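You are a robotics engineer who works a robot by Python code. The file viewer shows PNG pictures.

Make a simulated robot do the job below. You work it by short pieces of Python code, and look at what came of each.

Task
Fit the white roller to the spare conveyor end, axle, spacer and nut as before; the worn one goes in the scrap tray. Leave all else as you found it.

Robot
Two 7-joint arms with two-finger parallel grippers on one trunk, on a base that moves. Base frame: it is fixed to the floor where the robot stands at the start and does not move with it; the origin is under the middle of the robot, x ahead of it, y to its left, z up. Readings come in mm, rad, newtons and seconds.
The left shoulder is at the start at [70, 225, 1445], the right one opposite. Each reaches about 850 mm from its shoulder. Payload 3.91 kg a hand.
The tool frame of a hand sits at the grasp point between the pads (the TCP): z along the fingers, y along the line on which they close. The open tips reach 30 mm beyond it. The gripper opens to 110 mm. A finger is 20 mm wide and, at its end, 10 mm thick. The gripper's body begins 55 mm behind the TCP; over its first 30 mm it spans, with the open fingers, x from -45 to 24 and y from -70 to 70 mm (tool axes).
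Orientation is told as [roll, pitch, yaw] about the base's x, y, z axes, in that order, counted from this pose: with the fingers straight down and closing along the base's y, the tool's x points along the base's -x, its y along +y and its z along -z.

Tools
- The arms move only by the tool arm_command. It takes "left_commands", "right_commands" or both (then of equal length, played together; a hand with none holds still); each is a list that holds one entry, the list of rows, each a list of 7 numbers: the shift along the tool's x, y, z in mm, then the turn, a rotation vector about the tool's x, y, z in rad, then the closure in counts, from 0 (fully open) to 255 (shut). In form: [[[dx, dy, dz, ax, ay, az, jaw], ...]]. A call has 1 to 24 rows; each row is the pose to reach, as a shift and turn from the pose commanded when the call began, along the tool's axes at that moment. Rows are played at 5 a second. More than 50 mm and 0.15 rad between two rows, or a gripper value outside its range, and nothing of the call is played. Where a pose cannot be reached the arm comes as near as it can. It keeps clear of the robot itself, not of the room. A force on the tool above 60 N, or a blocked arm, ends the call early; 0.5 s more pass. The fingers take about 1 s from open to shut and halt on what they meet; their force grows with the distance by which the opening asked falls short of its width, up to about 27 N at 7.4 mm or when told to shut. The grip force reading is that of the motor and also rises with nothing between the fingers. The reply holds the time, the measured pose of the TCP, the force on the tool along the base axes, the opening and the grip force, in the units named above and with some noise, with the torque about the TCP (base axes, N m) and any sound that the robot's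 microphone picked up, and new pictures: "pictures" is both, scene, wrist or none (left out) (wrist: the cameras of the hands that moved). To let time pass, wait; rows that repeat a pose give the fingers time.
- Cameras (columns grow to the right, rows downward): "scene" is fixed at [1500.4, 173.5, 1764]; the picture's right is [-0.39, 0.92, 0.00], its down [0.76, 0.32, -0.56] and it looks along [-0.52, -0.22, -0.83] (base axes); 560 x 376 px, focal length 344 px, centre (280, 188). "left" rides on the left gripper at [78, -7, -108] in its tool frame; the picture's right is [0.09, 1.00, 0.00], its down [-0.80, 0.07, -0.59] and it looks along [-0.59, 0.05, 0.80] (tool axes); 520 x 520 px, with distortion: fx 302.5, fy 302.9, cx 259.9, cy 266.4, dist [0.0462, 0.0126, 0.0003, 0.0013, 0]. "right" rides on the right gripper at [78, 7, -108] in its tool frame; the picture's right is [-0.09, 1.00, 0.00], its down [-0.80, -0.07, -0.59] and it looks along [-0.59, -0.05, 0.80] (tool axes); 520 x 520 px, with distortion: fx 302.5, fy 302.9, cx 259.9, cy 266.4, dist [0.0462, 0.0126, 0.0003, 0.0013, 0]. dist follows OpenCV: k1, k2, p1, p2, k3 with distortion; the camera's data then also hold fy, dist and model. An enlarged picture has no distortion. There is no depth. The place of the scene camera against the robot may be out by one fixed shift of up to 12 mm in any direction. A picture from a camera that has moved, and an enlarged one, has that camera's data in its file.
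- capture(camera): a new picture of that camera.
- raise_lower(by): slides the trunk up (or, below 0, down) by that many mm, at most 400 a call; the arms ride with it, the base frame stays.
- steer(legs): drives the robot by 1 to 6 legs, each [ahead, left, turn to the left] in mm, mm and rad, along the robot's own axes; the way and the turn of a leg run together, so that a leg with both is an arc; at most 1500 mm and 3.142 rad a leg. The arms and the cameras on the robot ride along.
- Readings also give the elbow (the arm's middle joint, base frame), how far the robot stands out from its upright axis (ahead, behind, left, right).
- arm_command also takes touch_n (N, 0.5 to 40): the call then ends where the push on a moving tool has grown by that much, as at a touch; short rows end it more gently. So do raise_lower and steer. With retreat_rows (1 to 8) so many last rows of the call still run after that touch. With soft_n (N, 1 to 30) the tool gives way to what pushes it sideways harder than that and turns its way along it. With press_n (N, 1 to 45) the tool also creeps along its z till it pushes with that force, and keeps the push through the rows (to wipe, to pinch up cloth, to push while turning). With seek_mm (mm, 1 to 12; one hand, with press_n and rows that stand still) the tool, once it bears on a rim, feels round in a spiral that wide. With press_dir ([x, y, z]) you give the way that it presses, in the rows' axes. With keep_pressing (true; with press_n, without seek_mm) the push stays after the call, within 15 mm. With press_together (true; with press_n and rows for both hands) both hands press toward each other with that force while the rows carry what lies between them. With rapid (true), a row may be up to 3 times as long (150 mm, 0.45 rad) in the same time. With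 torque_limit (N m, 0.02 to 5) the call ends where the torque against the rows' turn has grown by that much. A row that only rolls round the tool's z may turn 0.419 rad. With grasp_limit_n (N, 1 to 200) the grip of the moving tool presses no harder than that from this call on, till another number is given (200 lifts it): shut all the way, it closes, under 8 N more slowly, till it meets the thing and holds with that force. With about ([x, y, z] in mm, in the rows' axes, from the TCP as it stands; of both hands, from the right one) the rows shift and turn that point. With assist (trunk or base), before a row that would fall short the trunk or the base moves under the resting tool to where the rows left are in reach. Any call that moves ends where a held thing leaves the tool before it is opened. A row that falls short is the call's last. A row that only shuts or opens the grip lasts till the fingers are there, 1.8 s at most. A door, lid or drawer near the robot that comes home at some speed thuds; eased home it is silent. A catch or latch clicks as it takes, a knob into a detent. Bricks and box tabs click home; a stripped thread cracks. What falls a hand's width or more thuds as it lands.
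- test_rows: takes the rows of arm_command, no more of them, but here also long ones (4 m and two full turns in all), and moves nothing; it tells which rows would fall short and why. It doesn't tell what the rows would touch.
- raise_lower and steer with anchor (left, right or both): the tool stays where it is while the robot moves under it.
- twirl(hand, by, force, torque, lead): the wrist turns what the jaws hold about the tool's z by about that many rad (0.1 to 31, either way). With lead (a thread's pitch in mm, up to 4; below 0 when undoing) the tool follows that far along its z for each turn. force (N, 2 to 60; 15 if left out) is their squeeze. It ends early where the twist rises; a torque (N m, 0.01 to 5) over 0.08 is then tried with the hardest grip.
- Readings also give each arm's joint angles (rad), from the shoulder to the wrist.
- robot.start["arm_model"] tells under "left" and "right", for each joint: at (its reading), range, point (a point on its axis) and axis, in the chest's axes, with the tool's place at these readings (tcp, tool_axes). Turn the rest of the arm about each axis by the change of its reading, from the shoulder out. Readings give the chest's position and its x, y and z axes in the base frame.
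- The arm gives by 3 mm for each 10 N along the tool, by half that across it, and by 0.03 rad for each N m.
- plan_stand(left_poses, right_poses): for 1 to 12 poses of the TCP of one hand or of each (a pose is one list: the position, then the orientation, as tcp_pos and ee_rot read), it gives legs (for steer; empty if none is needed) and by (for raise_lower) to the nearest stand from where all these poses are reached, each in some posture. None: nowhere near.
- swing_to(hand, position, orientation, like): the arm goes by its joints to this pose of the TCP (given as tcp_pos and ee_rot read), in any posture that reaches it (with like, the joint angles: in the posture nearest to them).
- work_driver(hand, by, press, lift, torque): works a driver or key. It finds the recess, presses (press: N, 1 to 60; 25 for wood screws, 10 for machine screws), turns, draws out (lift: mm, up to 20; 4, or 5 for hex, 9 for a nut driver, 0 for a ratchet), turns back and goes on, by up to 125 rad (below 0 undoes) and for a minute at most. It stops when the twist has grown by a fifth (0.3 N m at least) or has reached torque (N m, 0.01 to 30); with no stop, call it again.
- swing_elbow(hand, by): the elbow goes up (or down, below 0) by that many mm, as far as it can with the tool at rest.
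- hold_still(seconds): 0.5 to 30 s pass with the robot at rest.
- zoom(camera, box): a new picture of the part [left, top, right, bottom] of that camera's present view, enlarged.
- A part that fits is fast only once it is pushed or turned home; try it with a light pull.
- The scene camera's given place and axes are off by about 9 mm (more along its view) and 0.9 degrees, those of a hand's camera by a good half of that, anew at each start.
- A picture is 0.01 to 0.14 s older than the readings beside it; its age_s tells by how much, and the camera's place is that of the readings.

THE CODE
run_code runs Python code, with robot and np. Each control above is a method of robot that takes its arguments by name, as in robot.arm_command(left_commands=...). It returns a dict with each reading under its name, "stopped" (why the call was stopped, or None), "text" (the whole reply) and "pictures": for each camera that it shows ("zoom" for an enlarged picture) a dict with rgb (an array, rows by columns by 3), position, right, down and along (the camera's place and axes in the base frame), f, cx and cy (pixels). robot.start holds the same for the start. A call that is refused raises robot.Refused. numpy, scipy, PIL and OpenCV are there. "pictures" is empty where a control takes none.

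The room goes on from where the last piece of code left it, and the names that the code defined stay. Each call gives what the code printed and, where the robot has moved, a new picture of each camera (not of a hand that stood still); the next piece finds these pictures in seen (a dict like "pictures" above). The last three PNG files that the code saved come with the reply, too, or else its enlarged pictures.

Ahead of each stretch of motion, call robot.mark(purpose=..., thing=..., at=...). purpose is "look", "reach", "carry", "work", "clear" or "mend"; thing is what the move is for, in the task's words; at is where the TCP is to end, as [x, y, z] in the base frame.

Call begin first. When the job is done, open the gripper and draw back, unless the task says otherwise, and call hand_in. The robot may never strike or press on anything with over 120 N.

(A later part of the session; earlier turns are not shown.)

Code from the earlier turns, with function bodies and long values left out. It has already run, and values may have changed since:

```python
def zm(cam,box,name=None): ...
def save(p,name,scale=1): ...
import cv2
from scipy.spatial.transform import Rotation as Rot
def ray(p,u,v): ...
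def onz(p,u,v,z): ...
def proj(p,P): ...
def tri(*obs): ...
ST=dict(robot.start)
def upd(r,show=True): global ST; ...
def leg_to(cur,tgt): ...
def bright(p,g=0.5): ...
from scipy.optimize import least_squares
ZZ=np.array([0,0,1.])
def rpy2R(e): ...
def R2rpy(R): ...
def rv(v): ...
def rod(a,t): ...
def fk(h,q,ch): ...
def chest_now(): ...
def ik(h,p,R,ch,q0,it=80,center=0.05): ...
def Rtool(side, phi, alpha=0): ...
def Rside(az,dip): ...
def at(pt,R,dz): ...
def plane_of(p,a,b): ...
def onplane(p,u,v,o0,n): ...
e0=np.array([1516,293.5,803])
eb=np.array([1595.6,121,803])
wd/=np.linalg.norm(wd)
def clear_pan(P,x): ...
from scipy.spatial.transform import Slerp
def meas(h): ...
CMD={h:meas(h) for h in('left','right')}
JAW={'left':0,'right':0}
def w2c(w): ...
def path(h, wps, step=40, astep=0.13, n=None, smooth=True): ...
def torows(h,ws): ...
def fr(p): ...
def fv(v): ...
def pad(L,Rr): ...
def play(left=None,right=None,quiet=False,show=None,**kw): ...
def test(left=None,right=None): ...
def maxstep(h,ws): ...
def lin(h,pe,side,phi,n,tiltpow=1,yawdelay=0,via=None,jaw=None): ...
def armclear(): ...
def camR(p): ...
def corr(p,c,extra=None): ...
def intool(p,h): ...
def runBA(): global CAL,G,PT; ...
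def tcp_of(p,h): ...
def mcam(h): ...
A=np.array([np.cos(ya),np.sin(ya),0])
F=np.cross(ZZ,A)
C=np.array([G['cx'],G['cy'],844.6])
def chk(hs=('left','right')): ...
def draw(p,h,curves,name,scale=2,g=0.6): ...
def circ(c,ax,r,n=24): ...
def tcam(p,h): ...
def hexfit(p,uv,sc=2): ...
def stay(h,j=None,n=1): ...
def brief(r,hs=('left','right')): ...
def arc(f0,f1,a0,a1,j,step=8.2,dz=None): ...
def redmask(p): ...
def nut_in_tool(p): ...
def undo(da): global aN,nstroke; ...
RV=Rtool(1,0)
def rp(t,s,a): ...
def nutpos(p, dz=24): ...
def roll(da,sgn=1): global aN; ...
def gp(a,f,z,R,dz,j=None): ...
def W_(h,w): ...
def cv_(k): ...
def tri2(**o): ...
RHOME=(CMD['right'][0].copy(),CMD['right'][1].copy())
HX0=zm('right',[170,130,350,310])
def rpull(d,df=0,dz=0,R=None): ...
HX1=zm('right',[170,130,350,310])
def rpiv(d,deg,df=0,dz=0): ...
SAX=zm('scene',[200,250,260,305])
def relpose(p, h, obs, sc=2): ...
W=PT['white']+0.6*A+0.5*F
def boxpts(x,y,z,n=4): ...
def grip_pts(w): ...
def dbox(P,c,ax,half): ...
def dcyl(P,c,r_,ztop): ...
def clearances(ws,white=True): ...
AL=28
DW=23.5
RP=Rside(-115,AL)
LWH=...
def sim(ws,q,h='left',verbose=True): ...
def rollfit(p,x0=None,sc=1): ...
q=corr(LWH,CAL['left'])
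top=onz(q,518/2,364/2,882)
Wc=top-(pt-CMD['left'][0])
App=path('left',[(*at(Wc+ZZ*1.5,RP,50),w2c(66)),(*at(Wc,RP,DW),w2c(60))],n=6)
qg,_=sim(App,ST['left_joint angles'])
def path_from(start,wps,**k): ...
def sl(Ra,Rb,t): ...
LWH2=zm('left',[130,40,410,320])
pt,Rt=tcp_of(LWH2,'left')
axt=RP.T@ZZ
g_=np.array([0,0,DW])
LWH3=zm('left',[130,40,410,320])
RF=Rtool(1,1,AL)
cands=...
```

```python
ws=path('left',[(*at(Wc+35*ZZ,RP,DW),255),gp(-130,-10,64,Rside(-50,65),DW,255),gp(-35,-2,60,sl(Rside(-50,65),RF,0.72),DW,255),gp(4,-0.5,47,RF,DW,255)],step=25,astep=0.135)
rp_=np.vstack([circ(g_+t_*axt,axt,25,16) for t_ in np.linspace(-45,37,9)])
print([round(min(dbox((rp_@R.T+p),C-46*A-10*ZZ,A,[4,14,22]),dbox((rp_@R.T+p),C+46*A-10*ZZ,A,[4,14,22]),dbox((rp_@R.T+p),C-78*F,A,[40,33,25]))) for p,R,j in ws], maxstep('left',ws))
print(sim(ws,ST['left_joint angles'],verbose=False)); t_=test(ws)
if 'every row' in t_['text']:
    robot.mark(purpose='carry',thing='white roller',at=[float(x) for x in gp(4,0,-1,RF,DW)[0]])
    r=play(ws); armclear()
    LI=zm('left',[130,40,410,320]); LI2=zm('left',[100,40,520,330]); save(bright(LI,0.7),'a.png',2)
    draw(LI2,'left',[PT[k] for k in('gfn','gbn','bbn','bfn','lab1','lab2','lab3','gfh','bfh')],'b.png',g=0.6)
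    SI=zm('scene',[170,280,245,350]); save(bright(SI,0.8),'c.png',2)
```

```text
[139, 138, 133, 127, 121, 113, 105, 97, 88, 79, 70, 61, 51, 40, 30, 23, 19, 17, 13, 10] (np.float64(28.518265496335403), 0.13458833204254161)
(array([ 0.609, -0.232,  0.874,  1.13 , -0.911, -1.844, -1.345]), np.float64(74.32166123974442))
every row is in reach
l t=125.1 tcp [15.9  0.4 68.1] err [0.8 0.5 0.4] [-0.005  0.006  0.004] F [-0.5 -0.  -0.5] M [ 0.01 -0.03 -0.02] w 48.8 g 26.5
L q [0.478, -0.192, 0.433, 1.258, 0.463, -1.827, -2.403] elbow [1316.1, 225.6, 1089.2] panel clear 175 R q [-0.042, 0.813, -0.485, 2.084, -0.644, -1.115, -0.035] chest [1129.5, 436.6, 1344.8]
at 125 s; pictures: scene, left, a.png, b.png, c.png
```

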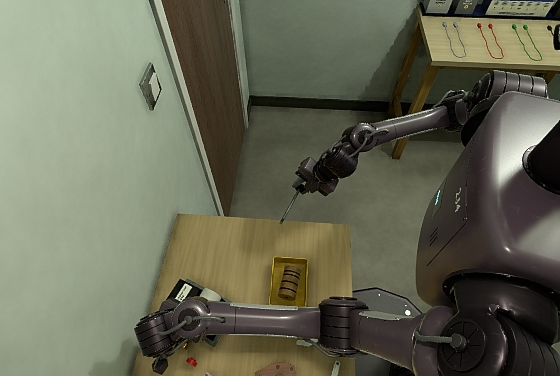

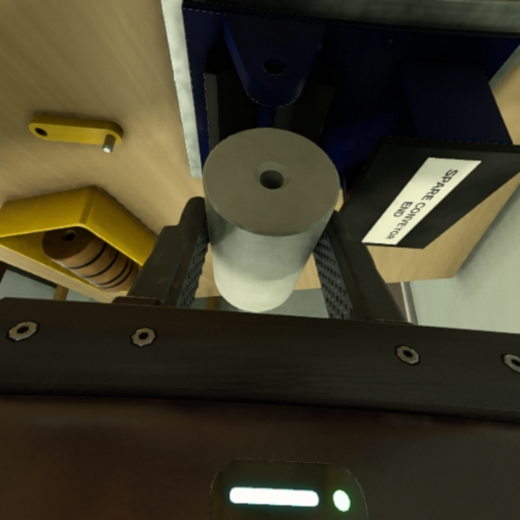

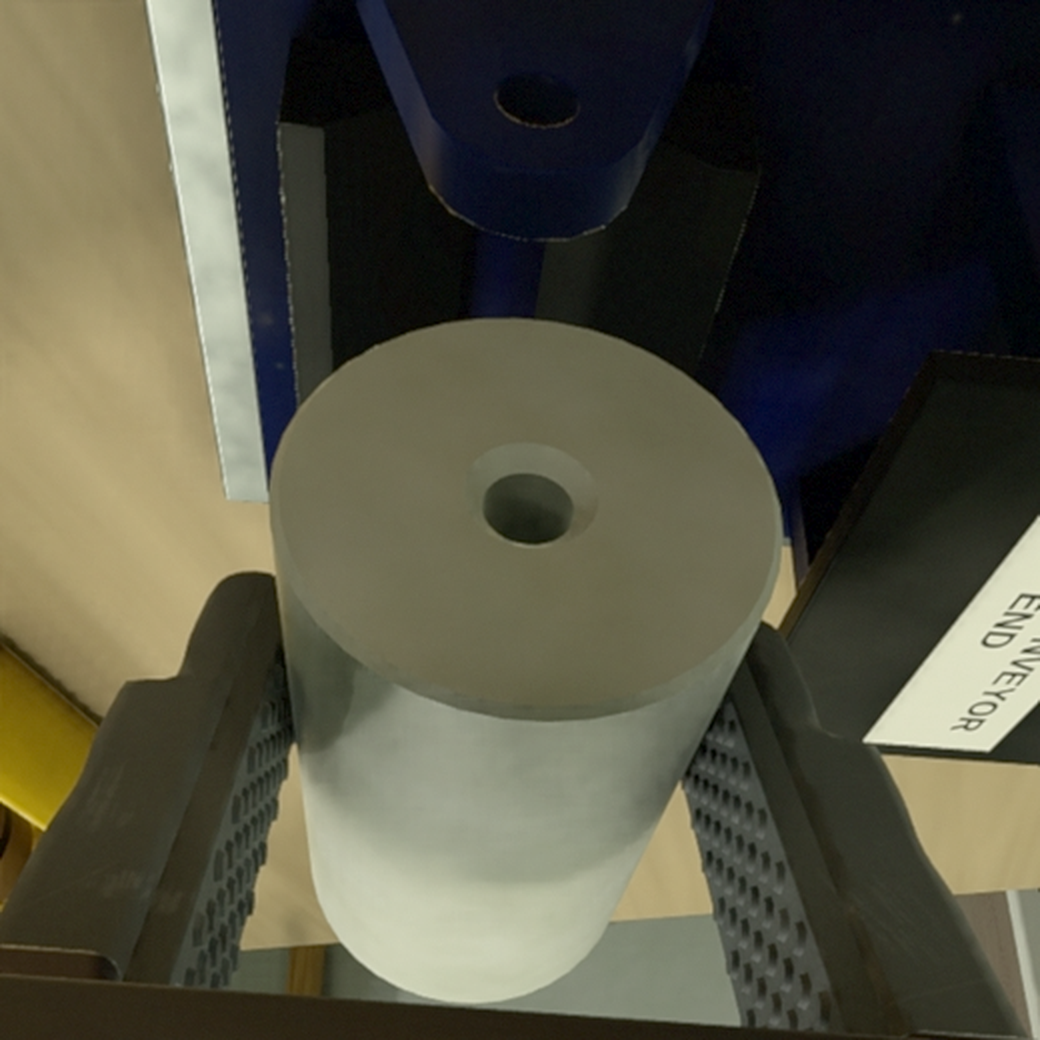

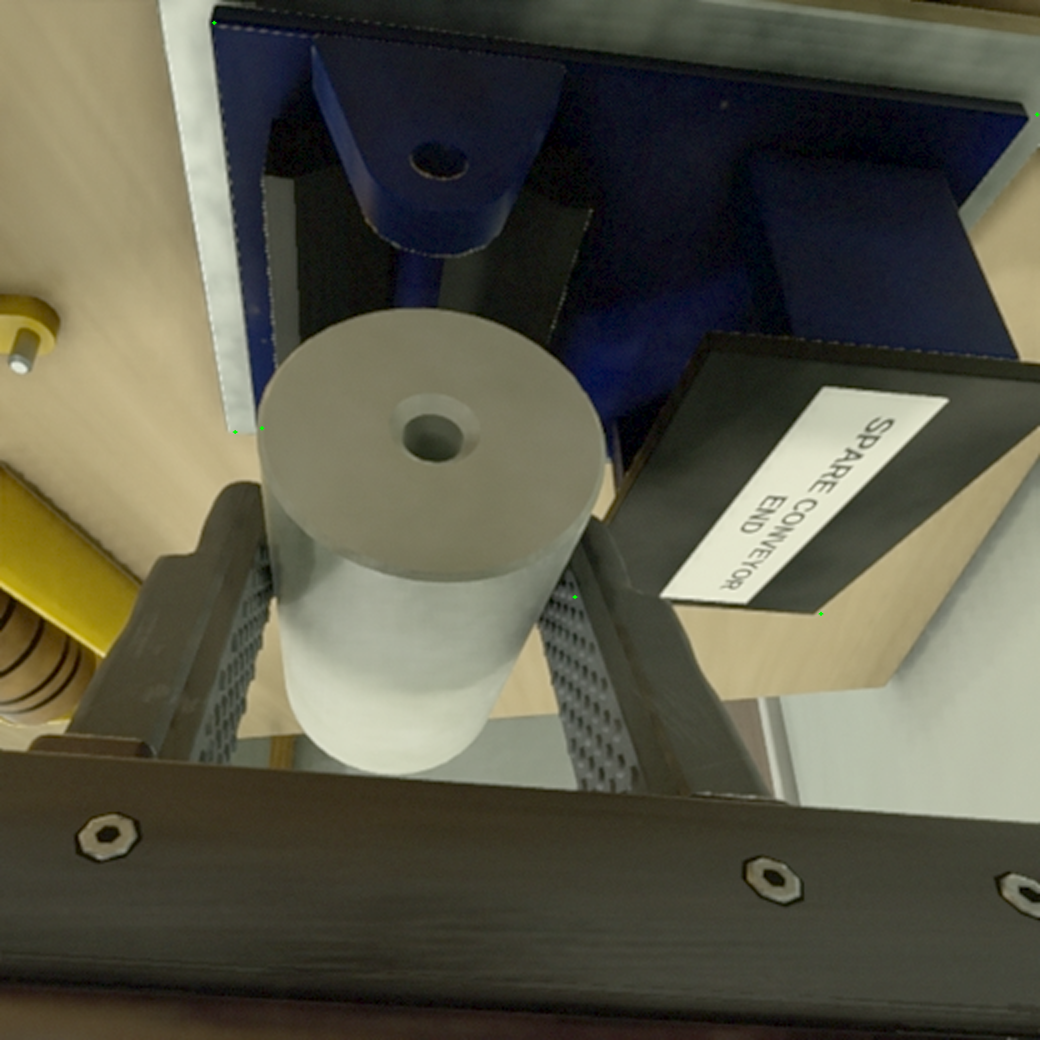

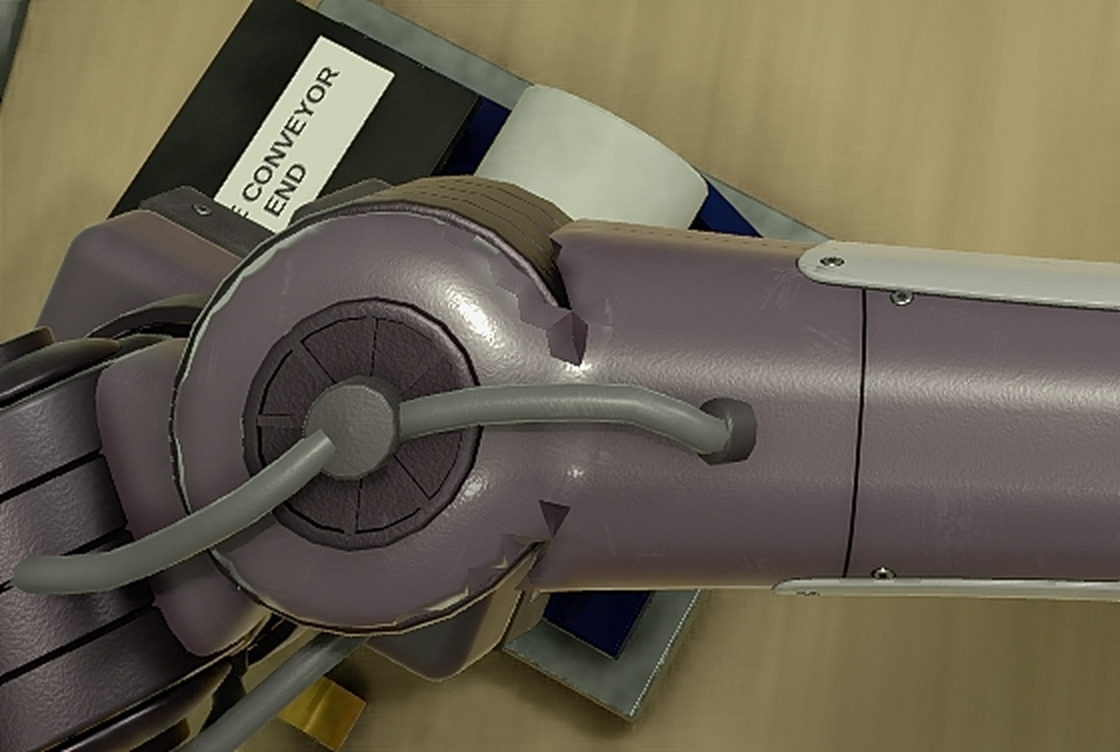

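```python
Cg=np.array([G['cx'],G['cy'],G['cz']]); PT['holeN']=Cg+50.2*A+0.2*ZZ
pL,RL,qLI2=relpose(LI2,'left',dict(bfn=(213,23),bbn=(1029,117),gfh=(227,433),lab3=(813,613),holeN=(440,160.5)))
print('cmd',fr(CMD['left'][0]),'rot vs cmd',fv(Rot.from_matrix(RL@CMD['left'][1].T).as_rotvec()))
def edge_near(p,uv,nrm,w=4):
    g=p['rgb'].astype(np.float32); ts=np.linspace(-w,w,4*w+1); out=[]
    for u,n in zip(uv,nrm):
        P=(u[None]+ts[:,None]*n[None]-0.5).astype(np.float32)
        v=cv2.remap(g,P[None,:,0],P[None,:,1],cv2.INTER_LINEAR)[0]; d=np.linalg.norm(v[2:]-v[:-2],axis=1); k=np.argmax(d)
        lo,hi=max(k-2,0),min(k+3,len(d)); out.append((u+n*np.average(ts[1:-1][lo:hi],weights=d[lo:hi]+1e-9),d[k]))
    return np.array([o[0] for o in out]),np.array([o[1] for o in out])
def circle_res(q,c,ax,r_,uv):
    return np.array([np.linalg.norm(onplane(q,u[0],u[1],c,ax)-c)-r_ for u in uv])
qt=tcam(LWH3,'left'); ax0=(rv(-0.002*A+0.002*F)@RP).T@ZZ
rim=np.array([(271,495),(782,535),(552,724),(400,688),(310,608),(700,679),(765,606),(283,432),(768,470)])/2
cham=np.array([(464,495),(599,498),(530,444),(484,460),(578,463),(478,526),(583,533)])/2
far=np.array([(465,1000),(400,986),(530,990),(345,944),(590,944)])/2
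def f(x):
    c=x[:3]; return np.r_[circle_res(qt,c-1*ax0,ax0,25,rim),circle_res(qt,c,ax0,x[3],cham),circle_res(qt,c-(x[4]-1)*ax0,ax0,25,far)]
s_=least_squares(f,np.r_[g_+37*axt,6.5,82]); print(s_.x,np.abs(s_.fun).max()); ctop=s_.x[:3]; LR=s_.x[4]
print('roller ends in frame',fr(pL+RL@ctop),fr(pL+RL@(ctop-82*ax0)))
# cheek faces
q=cv_('R8'); print('head cheek',fr(onz(q,1035/2,357/2,Cg[2]-31.2)),fr(onz(q,1035/2,485/2,Cg[2]-31.2)))
q=cv_('L11'); zc=Cg[2]
for u in[(515,753),(427,828),(508,978),(635,589)]: print('L11',[fr(onplane(q,u[0]/2,u[1]/2,Cg,np.cross(A,np.cross(A,q['position']-Cg)))).round(1)])
q=cv_('nu')
for u in[(527,326),(549,292),(415,309),(537,289)]: print('nu',fr(onplane(q,u[0]/2,u[1]/2,Cg,np.cross(A,np.cross(A,q['position']-Cg)))).round(1))
q=cv_('kn')
for u in[(446,247),(414,303),(367,178),(730,391),(437,324)]: print('kn',fr(onplane(q,u[0]/2,u[1]/2,Cg,np.cross(A,np.cross(A,q['position']-Cg)))).round(1))
```

```text
tcp rel. frame [16.46  0.03 67.39] reading [16.34  0.63 67.19] rot [-0.002 -0.002  0.006] res 2.08
cmd [15.033 -0.138 67.746] rot vs cmd [-0.005  0.003  0.007]
[31.426  0.181  6.058  6.503 84.228] 0.4611383854994706
roller ends in frame [41.318 -0.442 47.233] [-40.68   -0.916  47.654]
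head cheek [-50.818  21.075 -30.76 ] [-41.835  20.984 -30.76 ]
L11 [array([50.7, -6.2, 10.9])]
L11 [array([43.3, -6.3, 11.1])]
L11 [array([ 41.3, -12.3,  21.2])]
L11 [array([62.9, -4.4,  7.8])]
nu [-45.8 -11.5   3.9]
nu [-50.6 -11.3   3.8]
nu [-41.  -23.7   7.6]
nu [-50.2 -12.6   4.2]
kn [ 43.5 -11.8   4. ]
kn [ 50.3 -11.7   4. ]
kn [ 41.4 -23.2   7.4]
kn [41.6 23.5 -6.6]
kn [50.9 -8.3  2.9]
at 125 s; pictures: none, as the robot has not moved
```

```python
pc_,Rc_=CMD['left']; gpt=pc_+DW*Rc_[:,2]; RF2=rv(-0.004*ZZ)@Rc_
def dn(z_,da=0.7,df=0.6): return (gpt+da*A+df*F+(z_-47.4)*ZZ-DW*RF2[:,2],RF2,255)
r=play([dn(z_) for z_ in(44,41,38.5,36.5,34.5,32,28,23,18,13,9,5.5,3,1.8,0.8,0,-0.8,-1.6,-2.4,-3.2,-4)],touch_n=3)
LI3=zm('left',[130,40,410,320]); LI4=zm('left',[100,0,520,330]); save(bright(LI3,0.6),'a.png',2)
draw(LI4,'left',[PT[k] for k in('gfn','gbn','bbn','bfn','lab1','lab2','lab3','gfh','bfh')],'b.png',g=0.6)
```

```text
l t=129.2 tcp [16.4  0.7 20.5] err [0. 0. 0.] [0. 0. 0.] F [-0.2  0.3 -0.7] M [-0.01 -0.06  0.01] w 48.8 g 26.7
   !! stopped in row 18 (left hand): the force on the tool changed by as much as was asked; the commanded pose now lies on the row's line, as far along as the tool got {'stopped in row 18 (left hand)': "the force on the tool changed by as much as was asked; the commanded pose now lies on the row's line, as far along as the tool got"}
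at 129 s; pictures: scene, left, a.png, b.png
```

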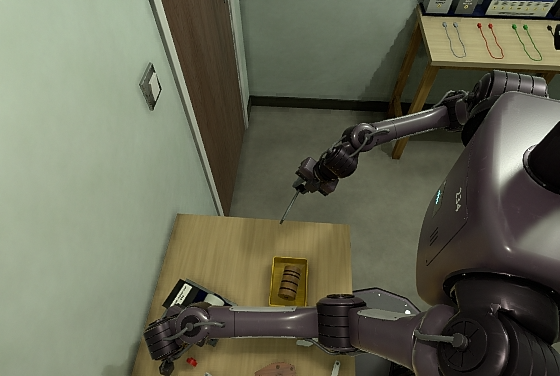

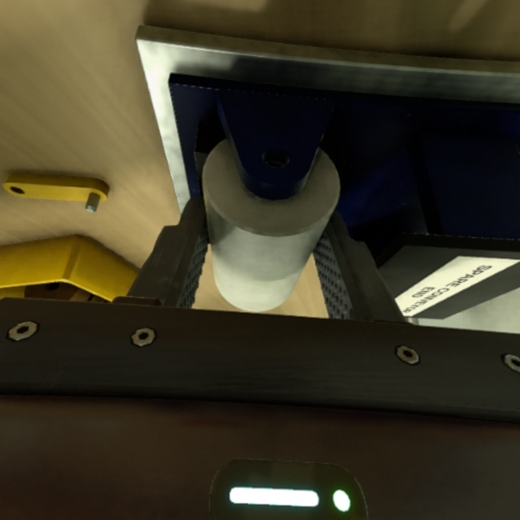

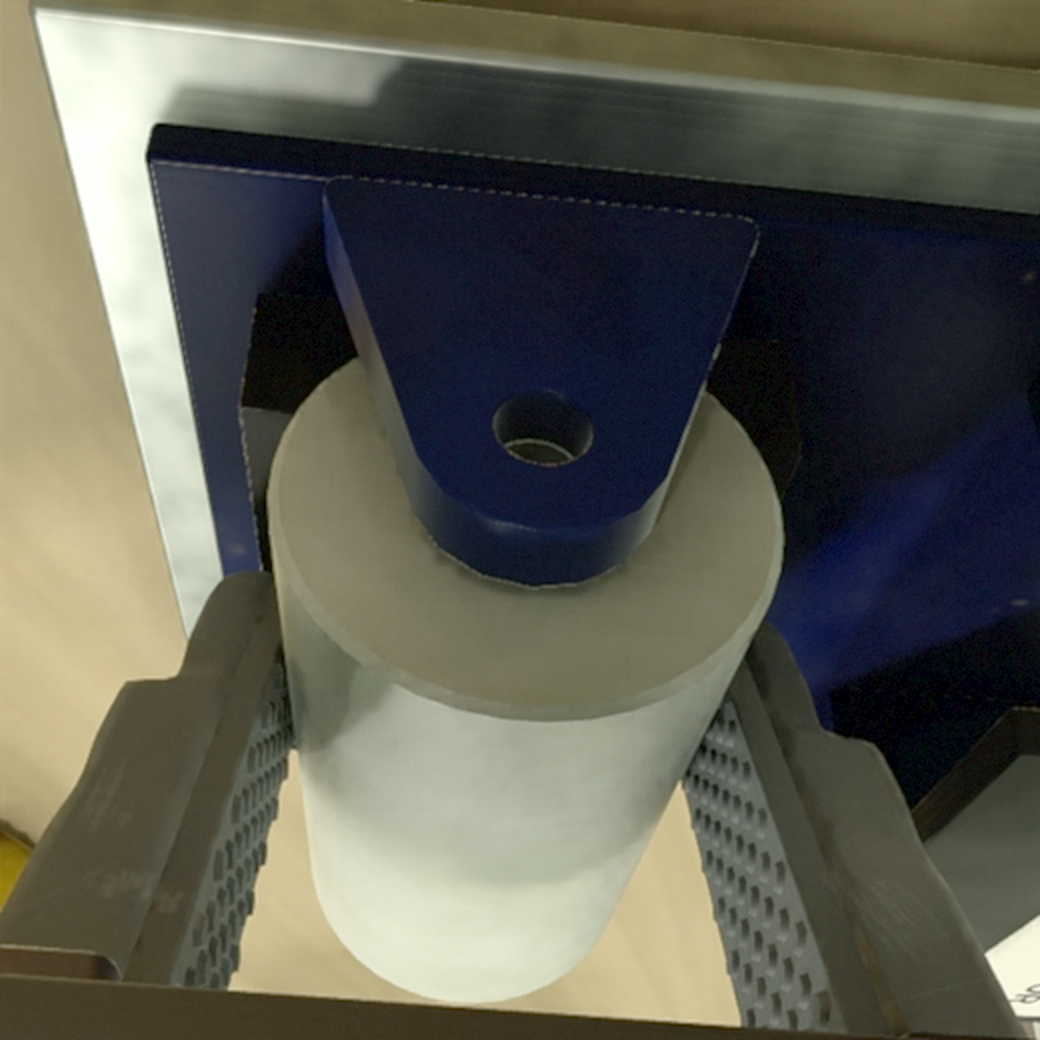

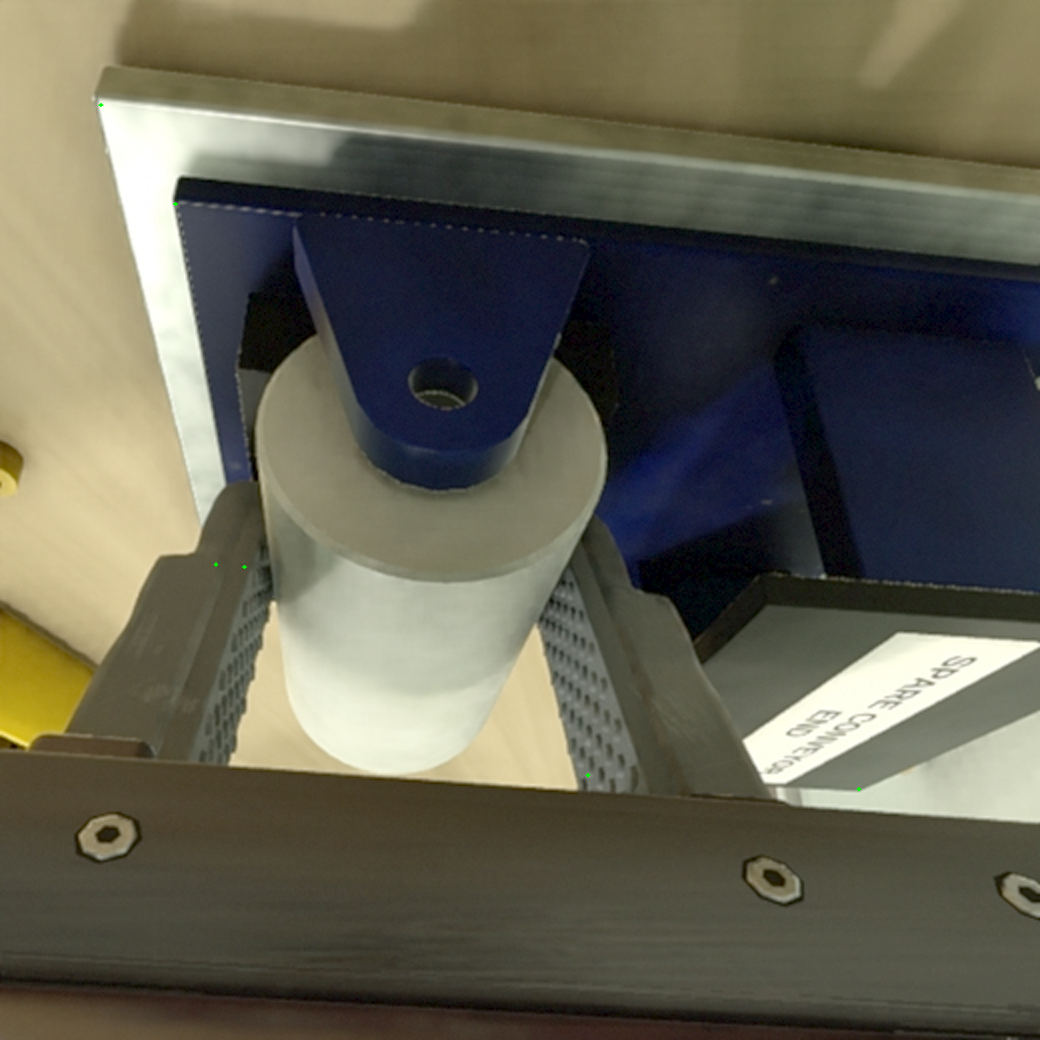

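```python
qt=tcam(LI3,'left'); hc=onplane(qt,543/2,428/2,ctop+8.3*ax0,ax0); print('cheek hole minus roller axis',fv(RF2@(hc-ctop-8.3*ax0)))
CMD['left']=(CMD['left'][0]-0.5*ZZ,CMD['left'][1]); op=w2c(55); p0=CMD['left'][0]
Lp=stay('left',op); JAW['left']=op
Lp+=path('left',[(p0+12*A+38*ZZ+1*F,CMD['left'][1],op),gp(55,-5,52,Rtool(1,0,10),23.5,w2c(45)),gp(96,-17,42,RV,23.5,w2c(30))],n=10)
print(sim(Lp,ST['left_joint angles'],verbose=False))
Rp=path('right',[rpull(215,18,26),rpull(158,1,3),rpull(135)],n=11)
t_=test(Lp,Rp)
if 'every row' in t_['text']:
    robot.mark(purpose='carry',thing='axle',at=[float(x) for x in rpull(135)[0]])
    r=play(Lp,Rp); armclear()
    HX3=zm('right',[170,130,350,310]); save(np.hstack([bright(p,0.55) for p in (HX1,HX3)]),'a.png',1.5)
    SAX2=zm('scene',[200,275,250,309]); 
    draw(SAX2,'scene',[np.array([C+t*A for t in np.arange(-100,-49,5)]),PT['gfh'],PT['bfh'],PT['lab2']],'b.png',g=0.7)
    LF3=zm('left',[120,100,420,330]); draw(LF3,'left',[PT[k] for k in('gfn','gbn','bbn','bfn','lab1','holeN')],'c.png',g=0.6)
```

```text
cheek hole minus roller axis [-0.001 -0.108 -0.319]
(array([ 0.46 ,  0.073,  0.041,  1.203,  0.464, -1.676, -2.184]), np.float64(133.63736504459024))
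every row is in reach
l t=132.0 tcp [ 97.2 -16.8  67.2] err [1.2 0.2 1.7] [ 0.     0.001 -0.001] F [-0.5 -0.3 -0.1] M [ 0.   -0.01  0.03] w 30.0 g 0.0
r t=132.0 tcp [-196.5   12.4   17. ] err [0.8 2.4 0.5] [-0.001  0.002 -0.   ] F [-0.4 -0.6 -1. ] M [0.02 0.04 0.03] w 23.2 g 27.3
L q [0.445, 0.077, 0.051, 1.232, 0.417, -1.689, -2.149] elbow [1384.6, 236.4, 1082.9] panel clear 131 R q [0.538, 0.22, -1.134, 1.382, -0.239, -1.218, -0.136] chest [1129.8, 436.4, 1345.2]
at 132 s; pictures: scene, right, left, a.png, b.png, c.png
```

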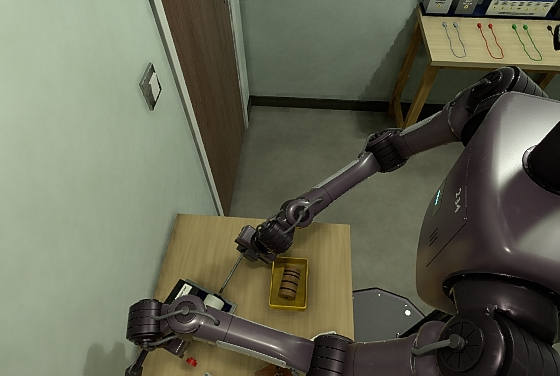

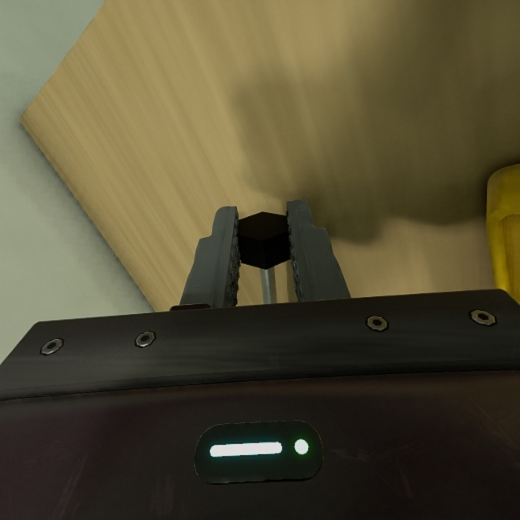

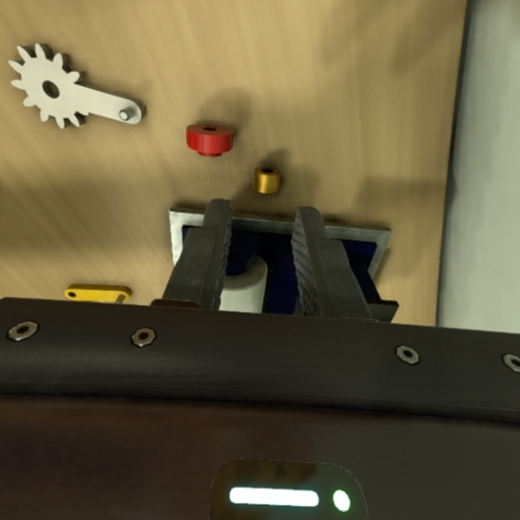

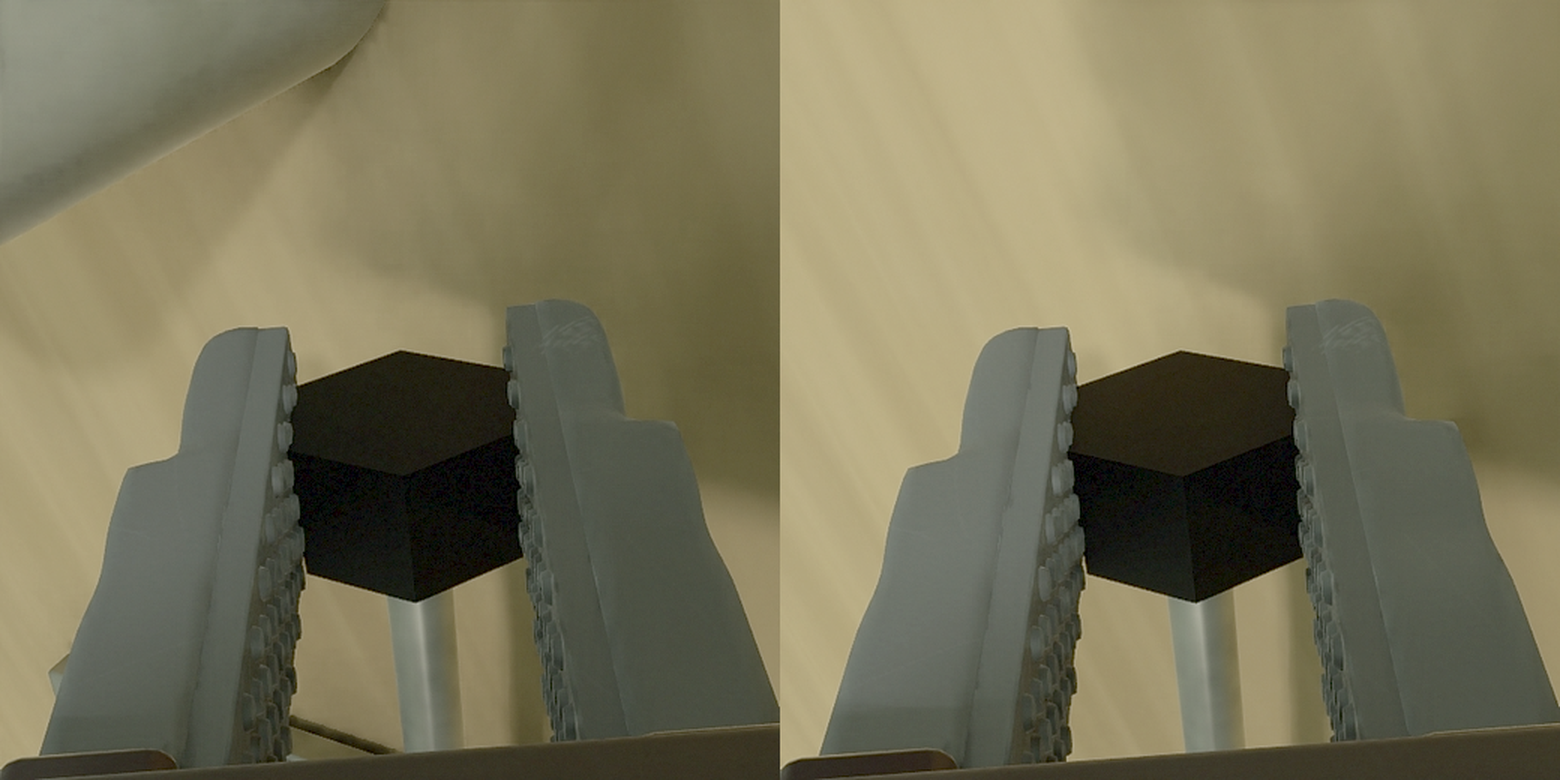

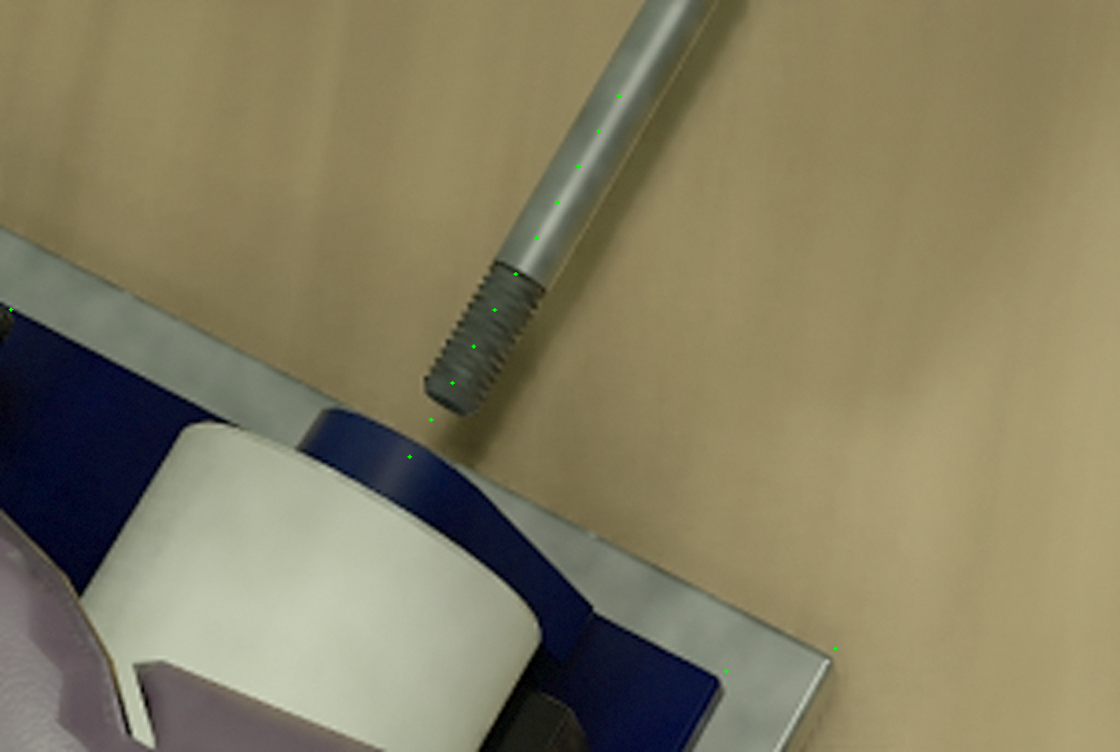

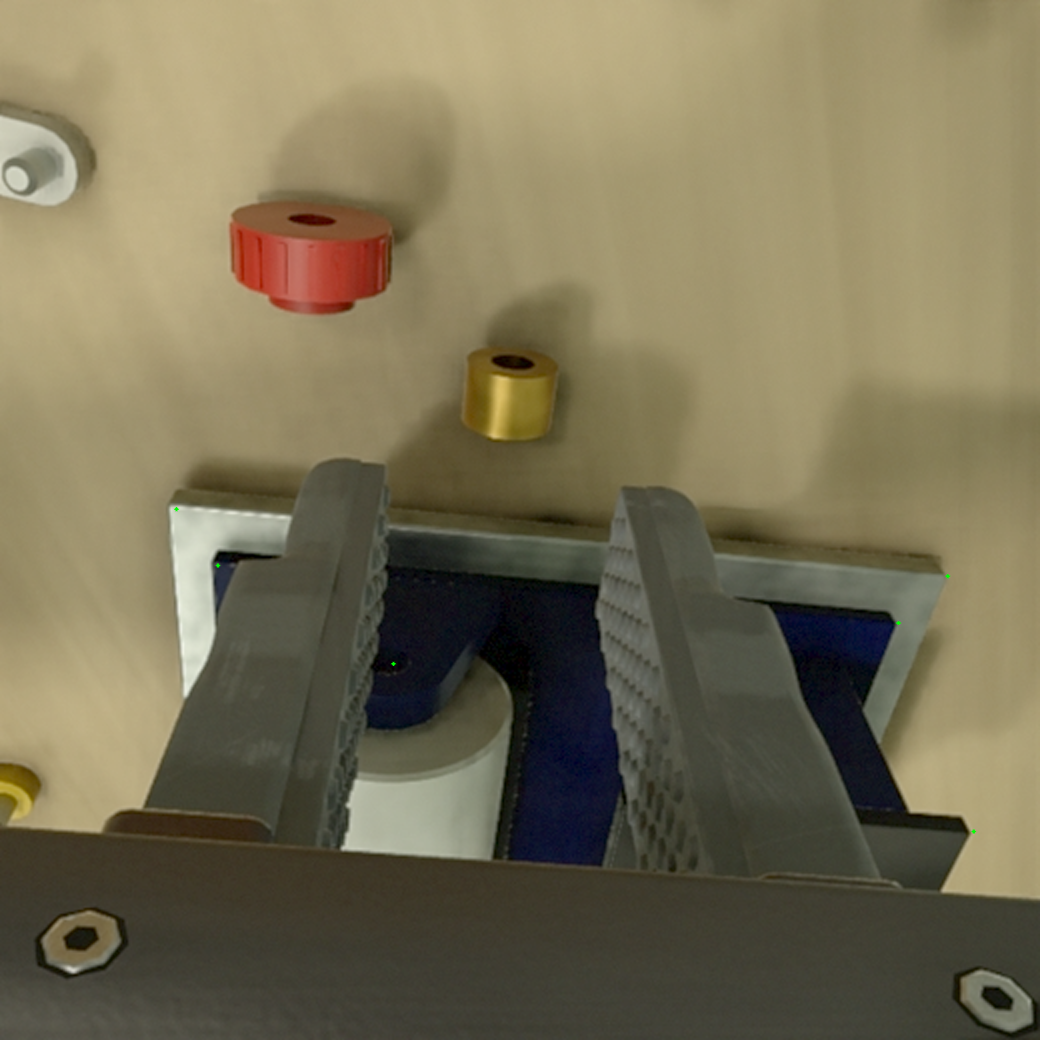

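```python
SAX3=zm('scene',[200,250,260,305])
def strip(p,h,a0,a1,f0,f1,z=0,res=10):
    q=corr(p,CAL[h]); aa,ff=np.meshgrid(np.arange(a0,a1,1/res),np.arange(f0,f1,1/res))
    uv=proj(q,C+aa[...,None]*A+ff[...,None]*F+z*ZZ).astype(np.float32)-0.5
    return cv2.remap(p['rgb'],uv[...,0],uv[...,1],cv2.INTER_CUBIC)
s1_,s2_=strip(SAX,'scene',-160,-30,-20,20),strip(SAX3,'scene',-160,-30,-20,20)
for s_ in(s1_,s2_):
    b=s_.astype(float); chroma=(b[...,0]-b[...,2])/(b.sum(2)+1)
    o=[]
    for a0 in(-140,-120,-100,-88,-70):
        pr=chroma[:,(a0+160)*10:(a0+170)*10].mean(1); pr=pr[120:280]; bg=np.r_[pr[:15],pr[-15:]].mean(); w_=np.clip(bg-pr,0,None); m=np.nonzero(w_>0.4*w_.max())[0]
        o.append((round(m.min()/10-8,2),round(m.max()/10-8,2)))
    print(o)
im=np.vstack([s1_,s2_]).copy(); im[200,::8]=(0,255,0); im[600,::8]=(0,255,0); save(bright(im,0.7),'a.png')
d=np.abs(HX1['rgb'].astype(int)-HX3['rgb'].astype(int)); 
g1=cv2.cvtColor(bright(HX1,.5),cv2.COLOR_RGB2GRAY);g2=cv2.cvtColor(bright(HX3,.5),cv2.COLOR_RGB2GRAY); save(np.dstack([g1,g2,g2])[200:510,150:400],'b.png',3)
print(fr(mcam('right')[0]),fv(Rot.from_matrix(mcam('right')[1]@RHOME[1].T).as_rotvec()),fv(Rot.from_matrix(tcp_of(HX1,'right')[1]@RHOME[1].T).as_rotvec()))
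```

```text
[(np.float64(-3.2), np.float64(3.0)), (np.float64(-3.4), np.float64(3.1)), (np.float64(-3.6), np.float64(3.6)), (np.float64(-3.6), np.float64(3.5)), (np.float64(-3.9), np.float64(3.4))]
[(np.float64(-2.7), np.float64(3.8)), (np.float64(-2.8), np.float64(3.9)), (np.float64(-3.0), np.float64(3.9)), (np.float64(-3.2), np.float64(3.8)), (np.float64(-2.3), np.float64(3.8))]
[-197.44    10.623   18.402] [-0.002  0.002  0.001] [0.001 0.002 0.001]
at 132 s; pictures: a.png, b.png
```

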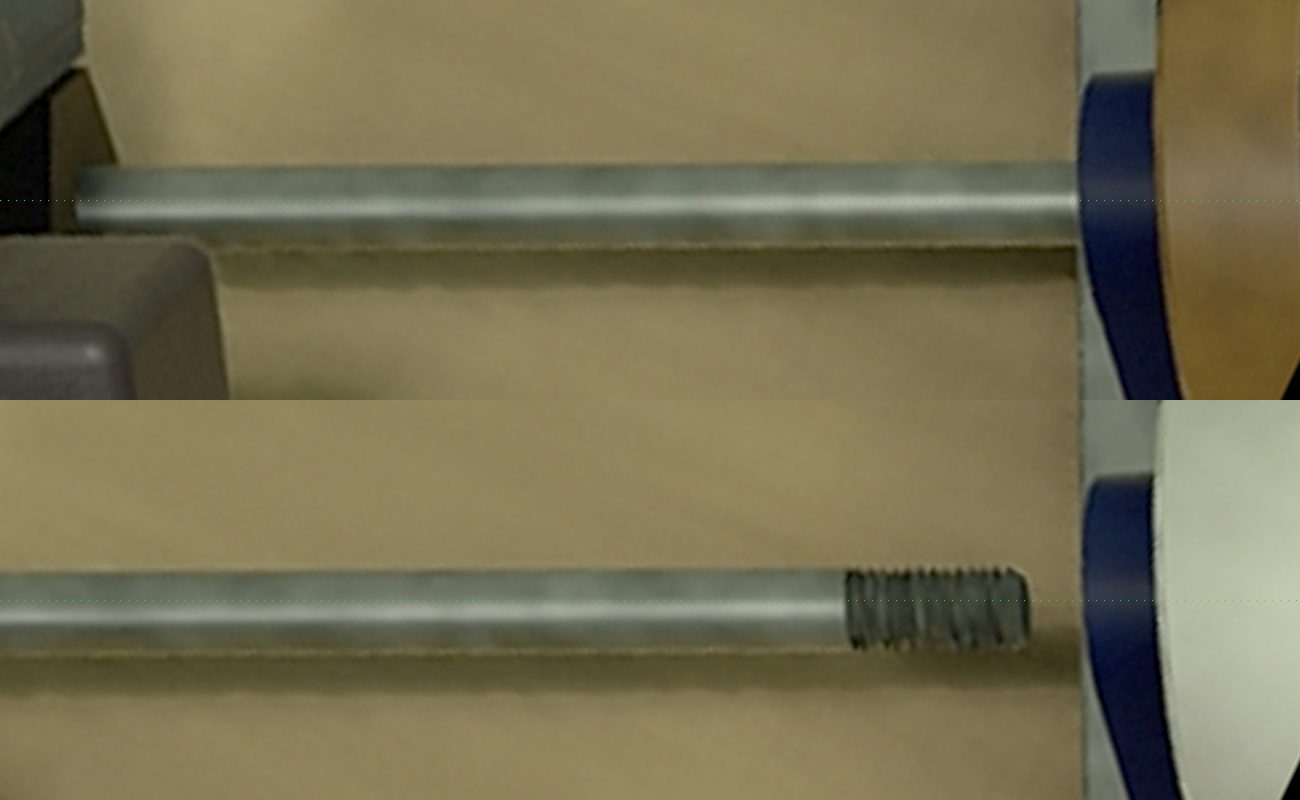

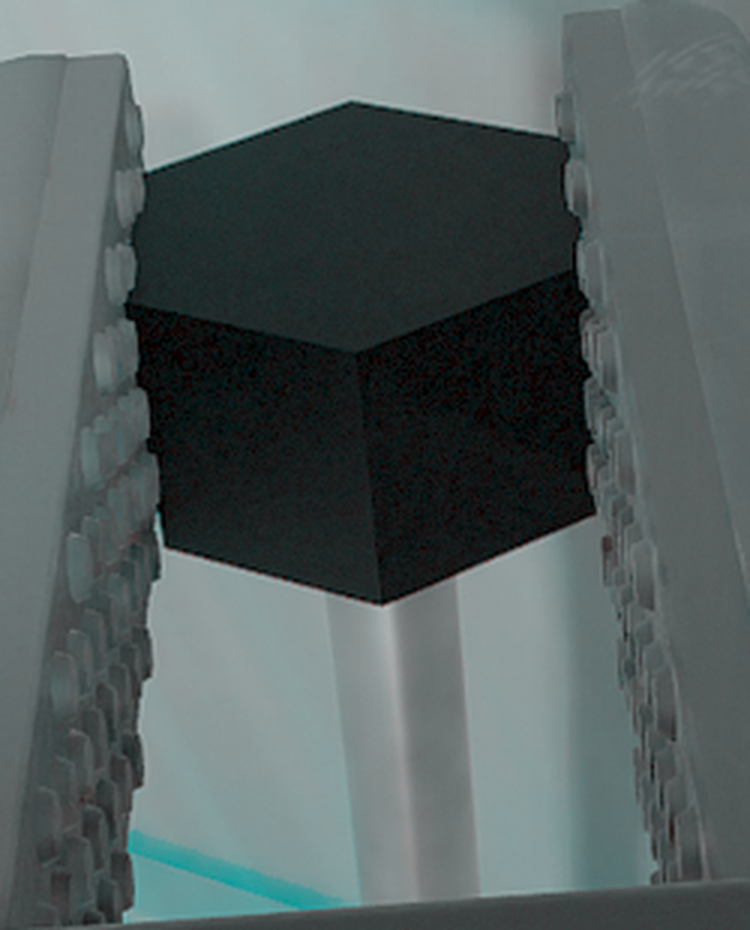

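```python
robot.mark(purpose='work',thing='axle',at=[float(x) for x in RHOME[0]])
ds=[132,129.5,128,126.5,125,123,121,119.5,118,116.5,115,113,110,106,101,96,91,86,81,76,71,66,61,56]
r=play(None,[rpull(d,-0.4) for d in ds],touch_n=4)
SAX4=zm('scene',[200,250,260,305]); im=np.vstack([s2_,strip(SAX4,'scene',-160,-30,-20,20)]).copy(); im[200,::8]=(0,255,0); im[600,::8]=(0,255,0); save(bright(im,0.7),'a.png')
```

```text
r t=137.8 tcp [-119.    10.5   17. ] err [-0.7  1.1  0.5] [-0.001  0.002 -0.   ] F [ 0.  -1.  -0.6] M [-0.02 -0.03 -0.01] w 23.2 g 26.9
at 138 s; pictures: scene, right, a.png
```

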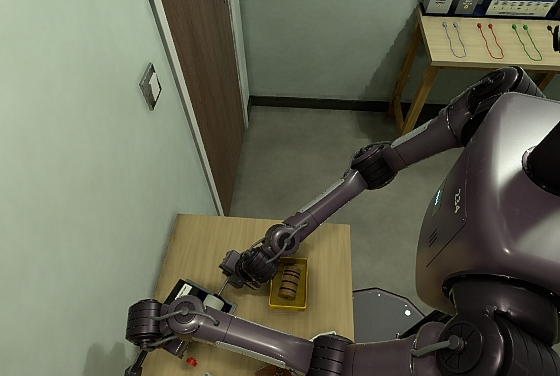

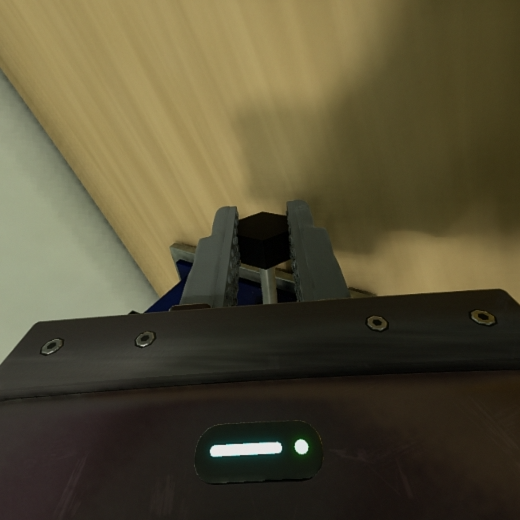

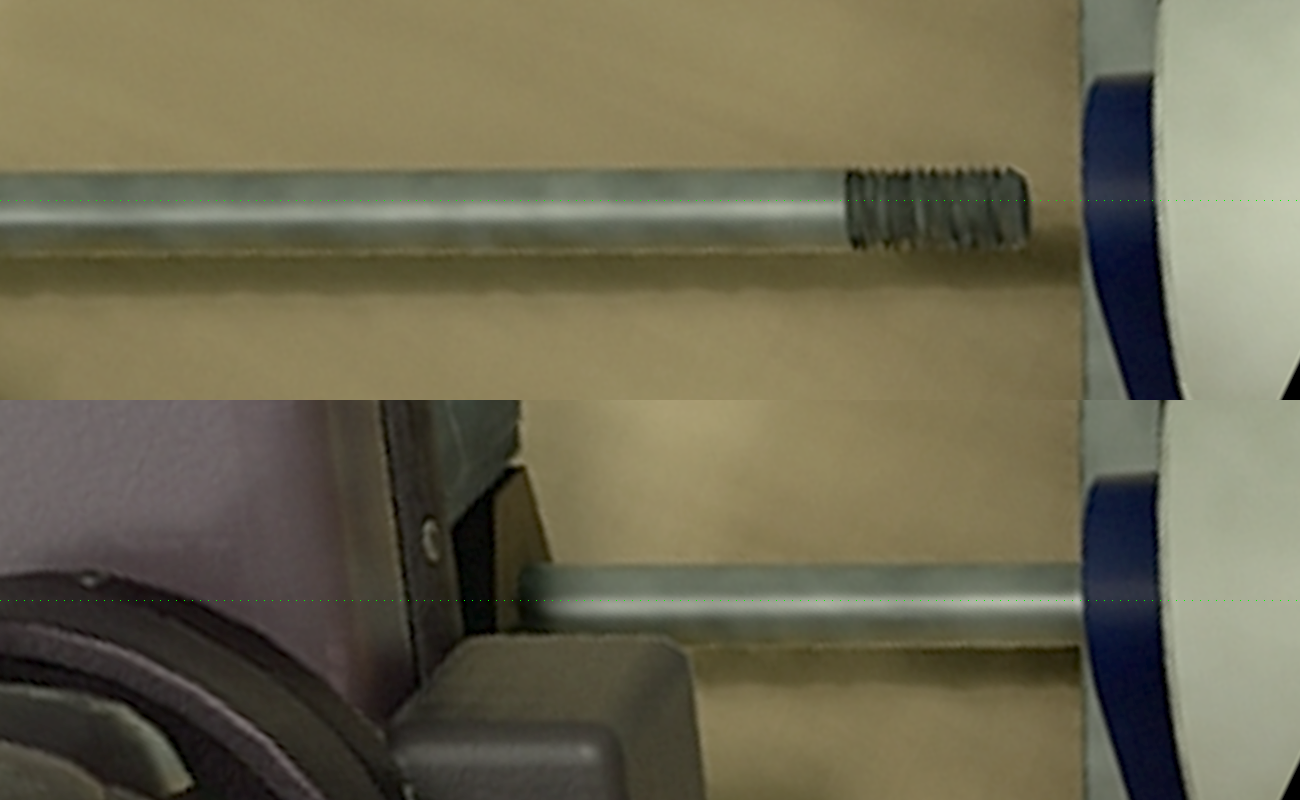

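```python
ds=[51,46,41,38,36,34.5,33,31.5,29.5,26,21,16,11,7,4,2.5,1.5,0.7,0,-0.7,-1.4,-2.1,-2.8,-3.5]
r=play(None,[rpull(d,-0.4) for d in ds],touch_n=4)
HX4=zm('right',[170,130,350,310]); save(np.hstack([bright(p,0.5) for p in (HX0,HX4)]),'a.png',1.5)
LF4=zm('left',[120,100,420,330]); draw(LF4,'left',[PT[k] for k in('gfn','gbn','bbn','bfn','lab1','holeN','tip')],'c.png',g=0.6)
```

```text
r t=142.8 tcp [-60.3  10.6  17.3] err [-1.5  1.6  0.8] [-0.001  0.004 -0.004] F [-1.8  0.1  0.8] M [ 0.02 -0.07 -0.05] w 23.2 g 27.1
at 143 s; pictures: scene, right, a.png, c.png
```

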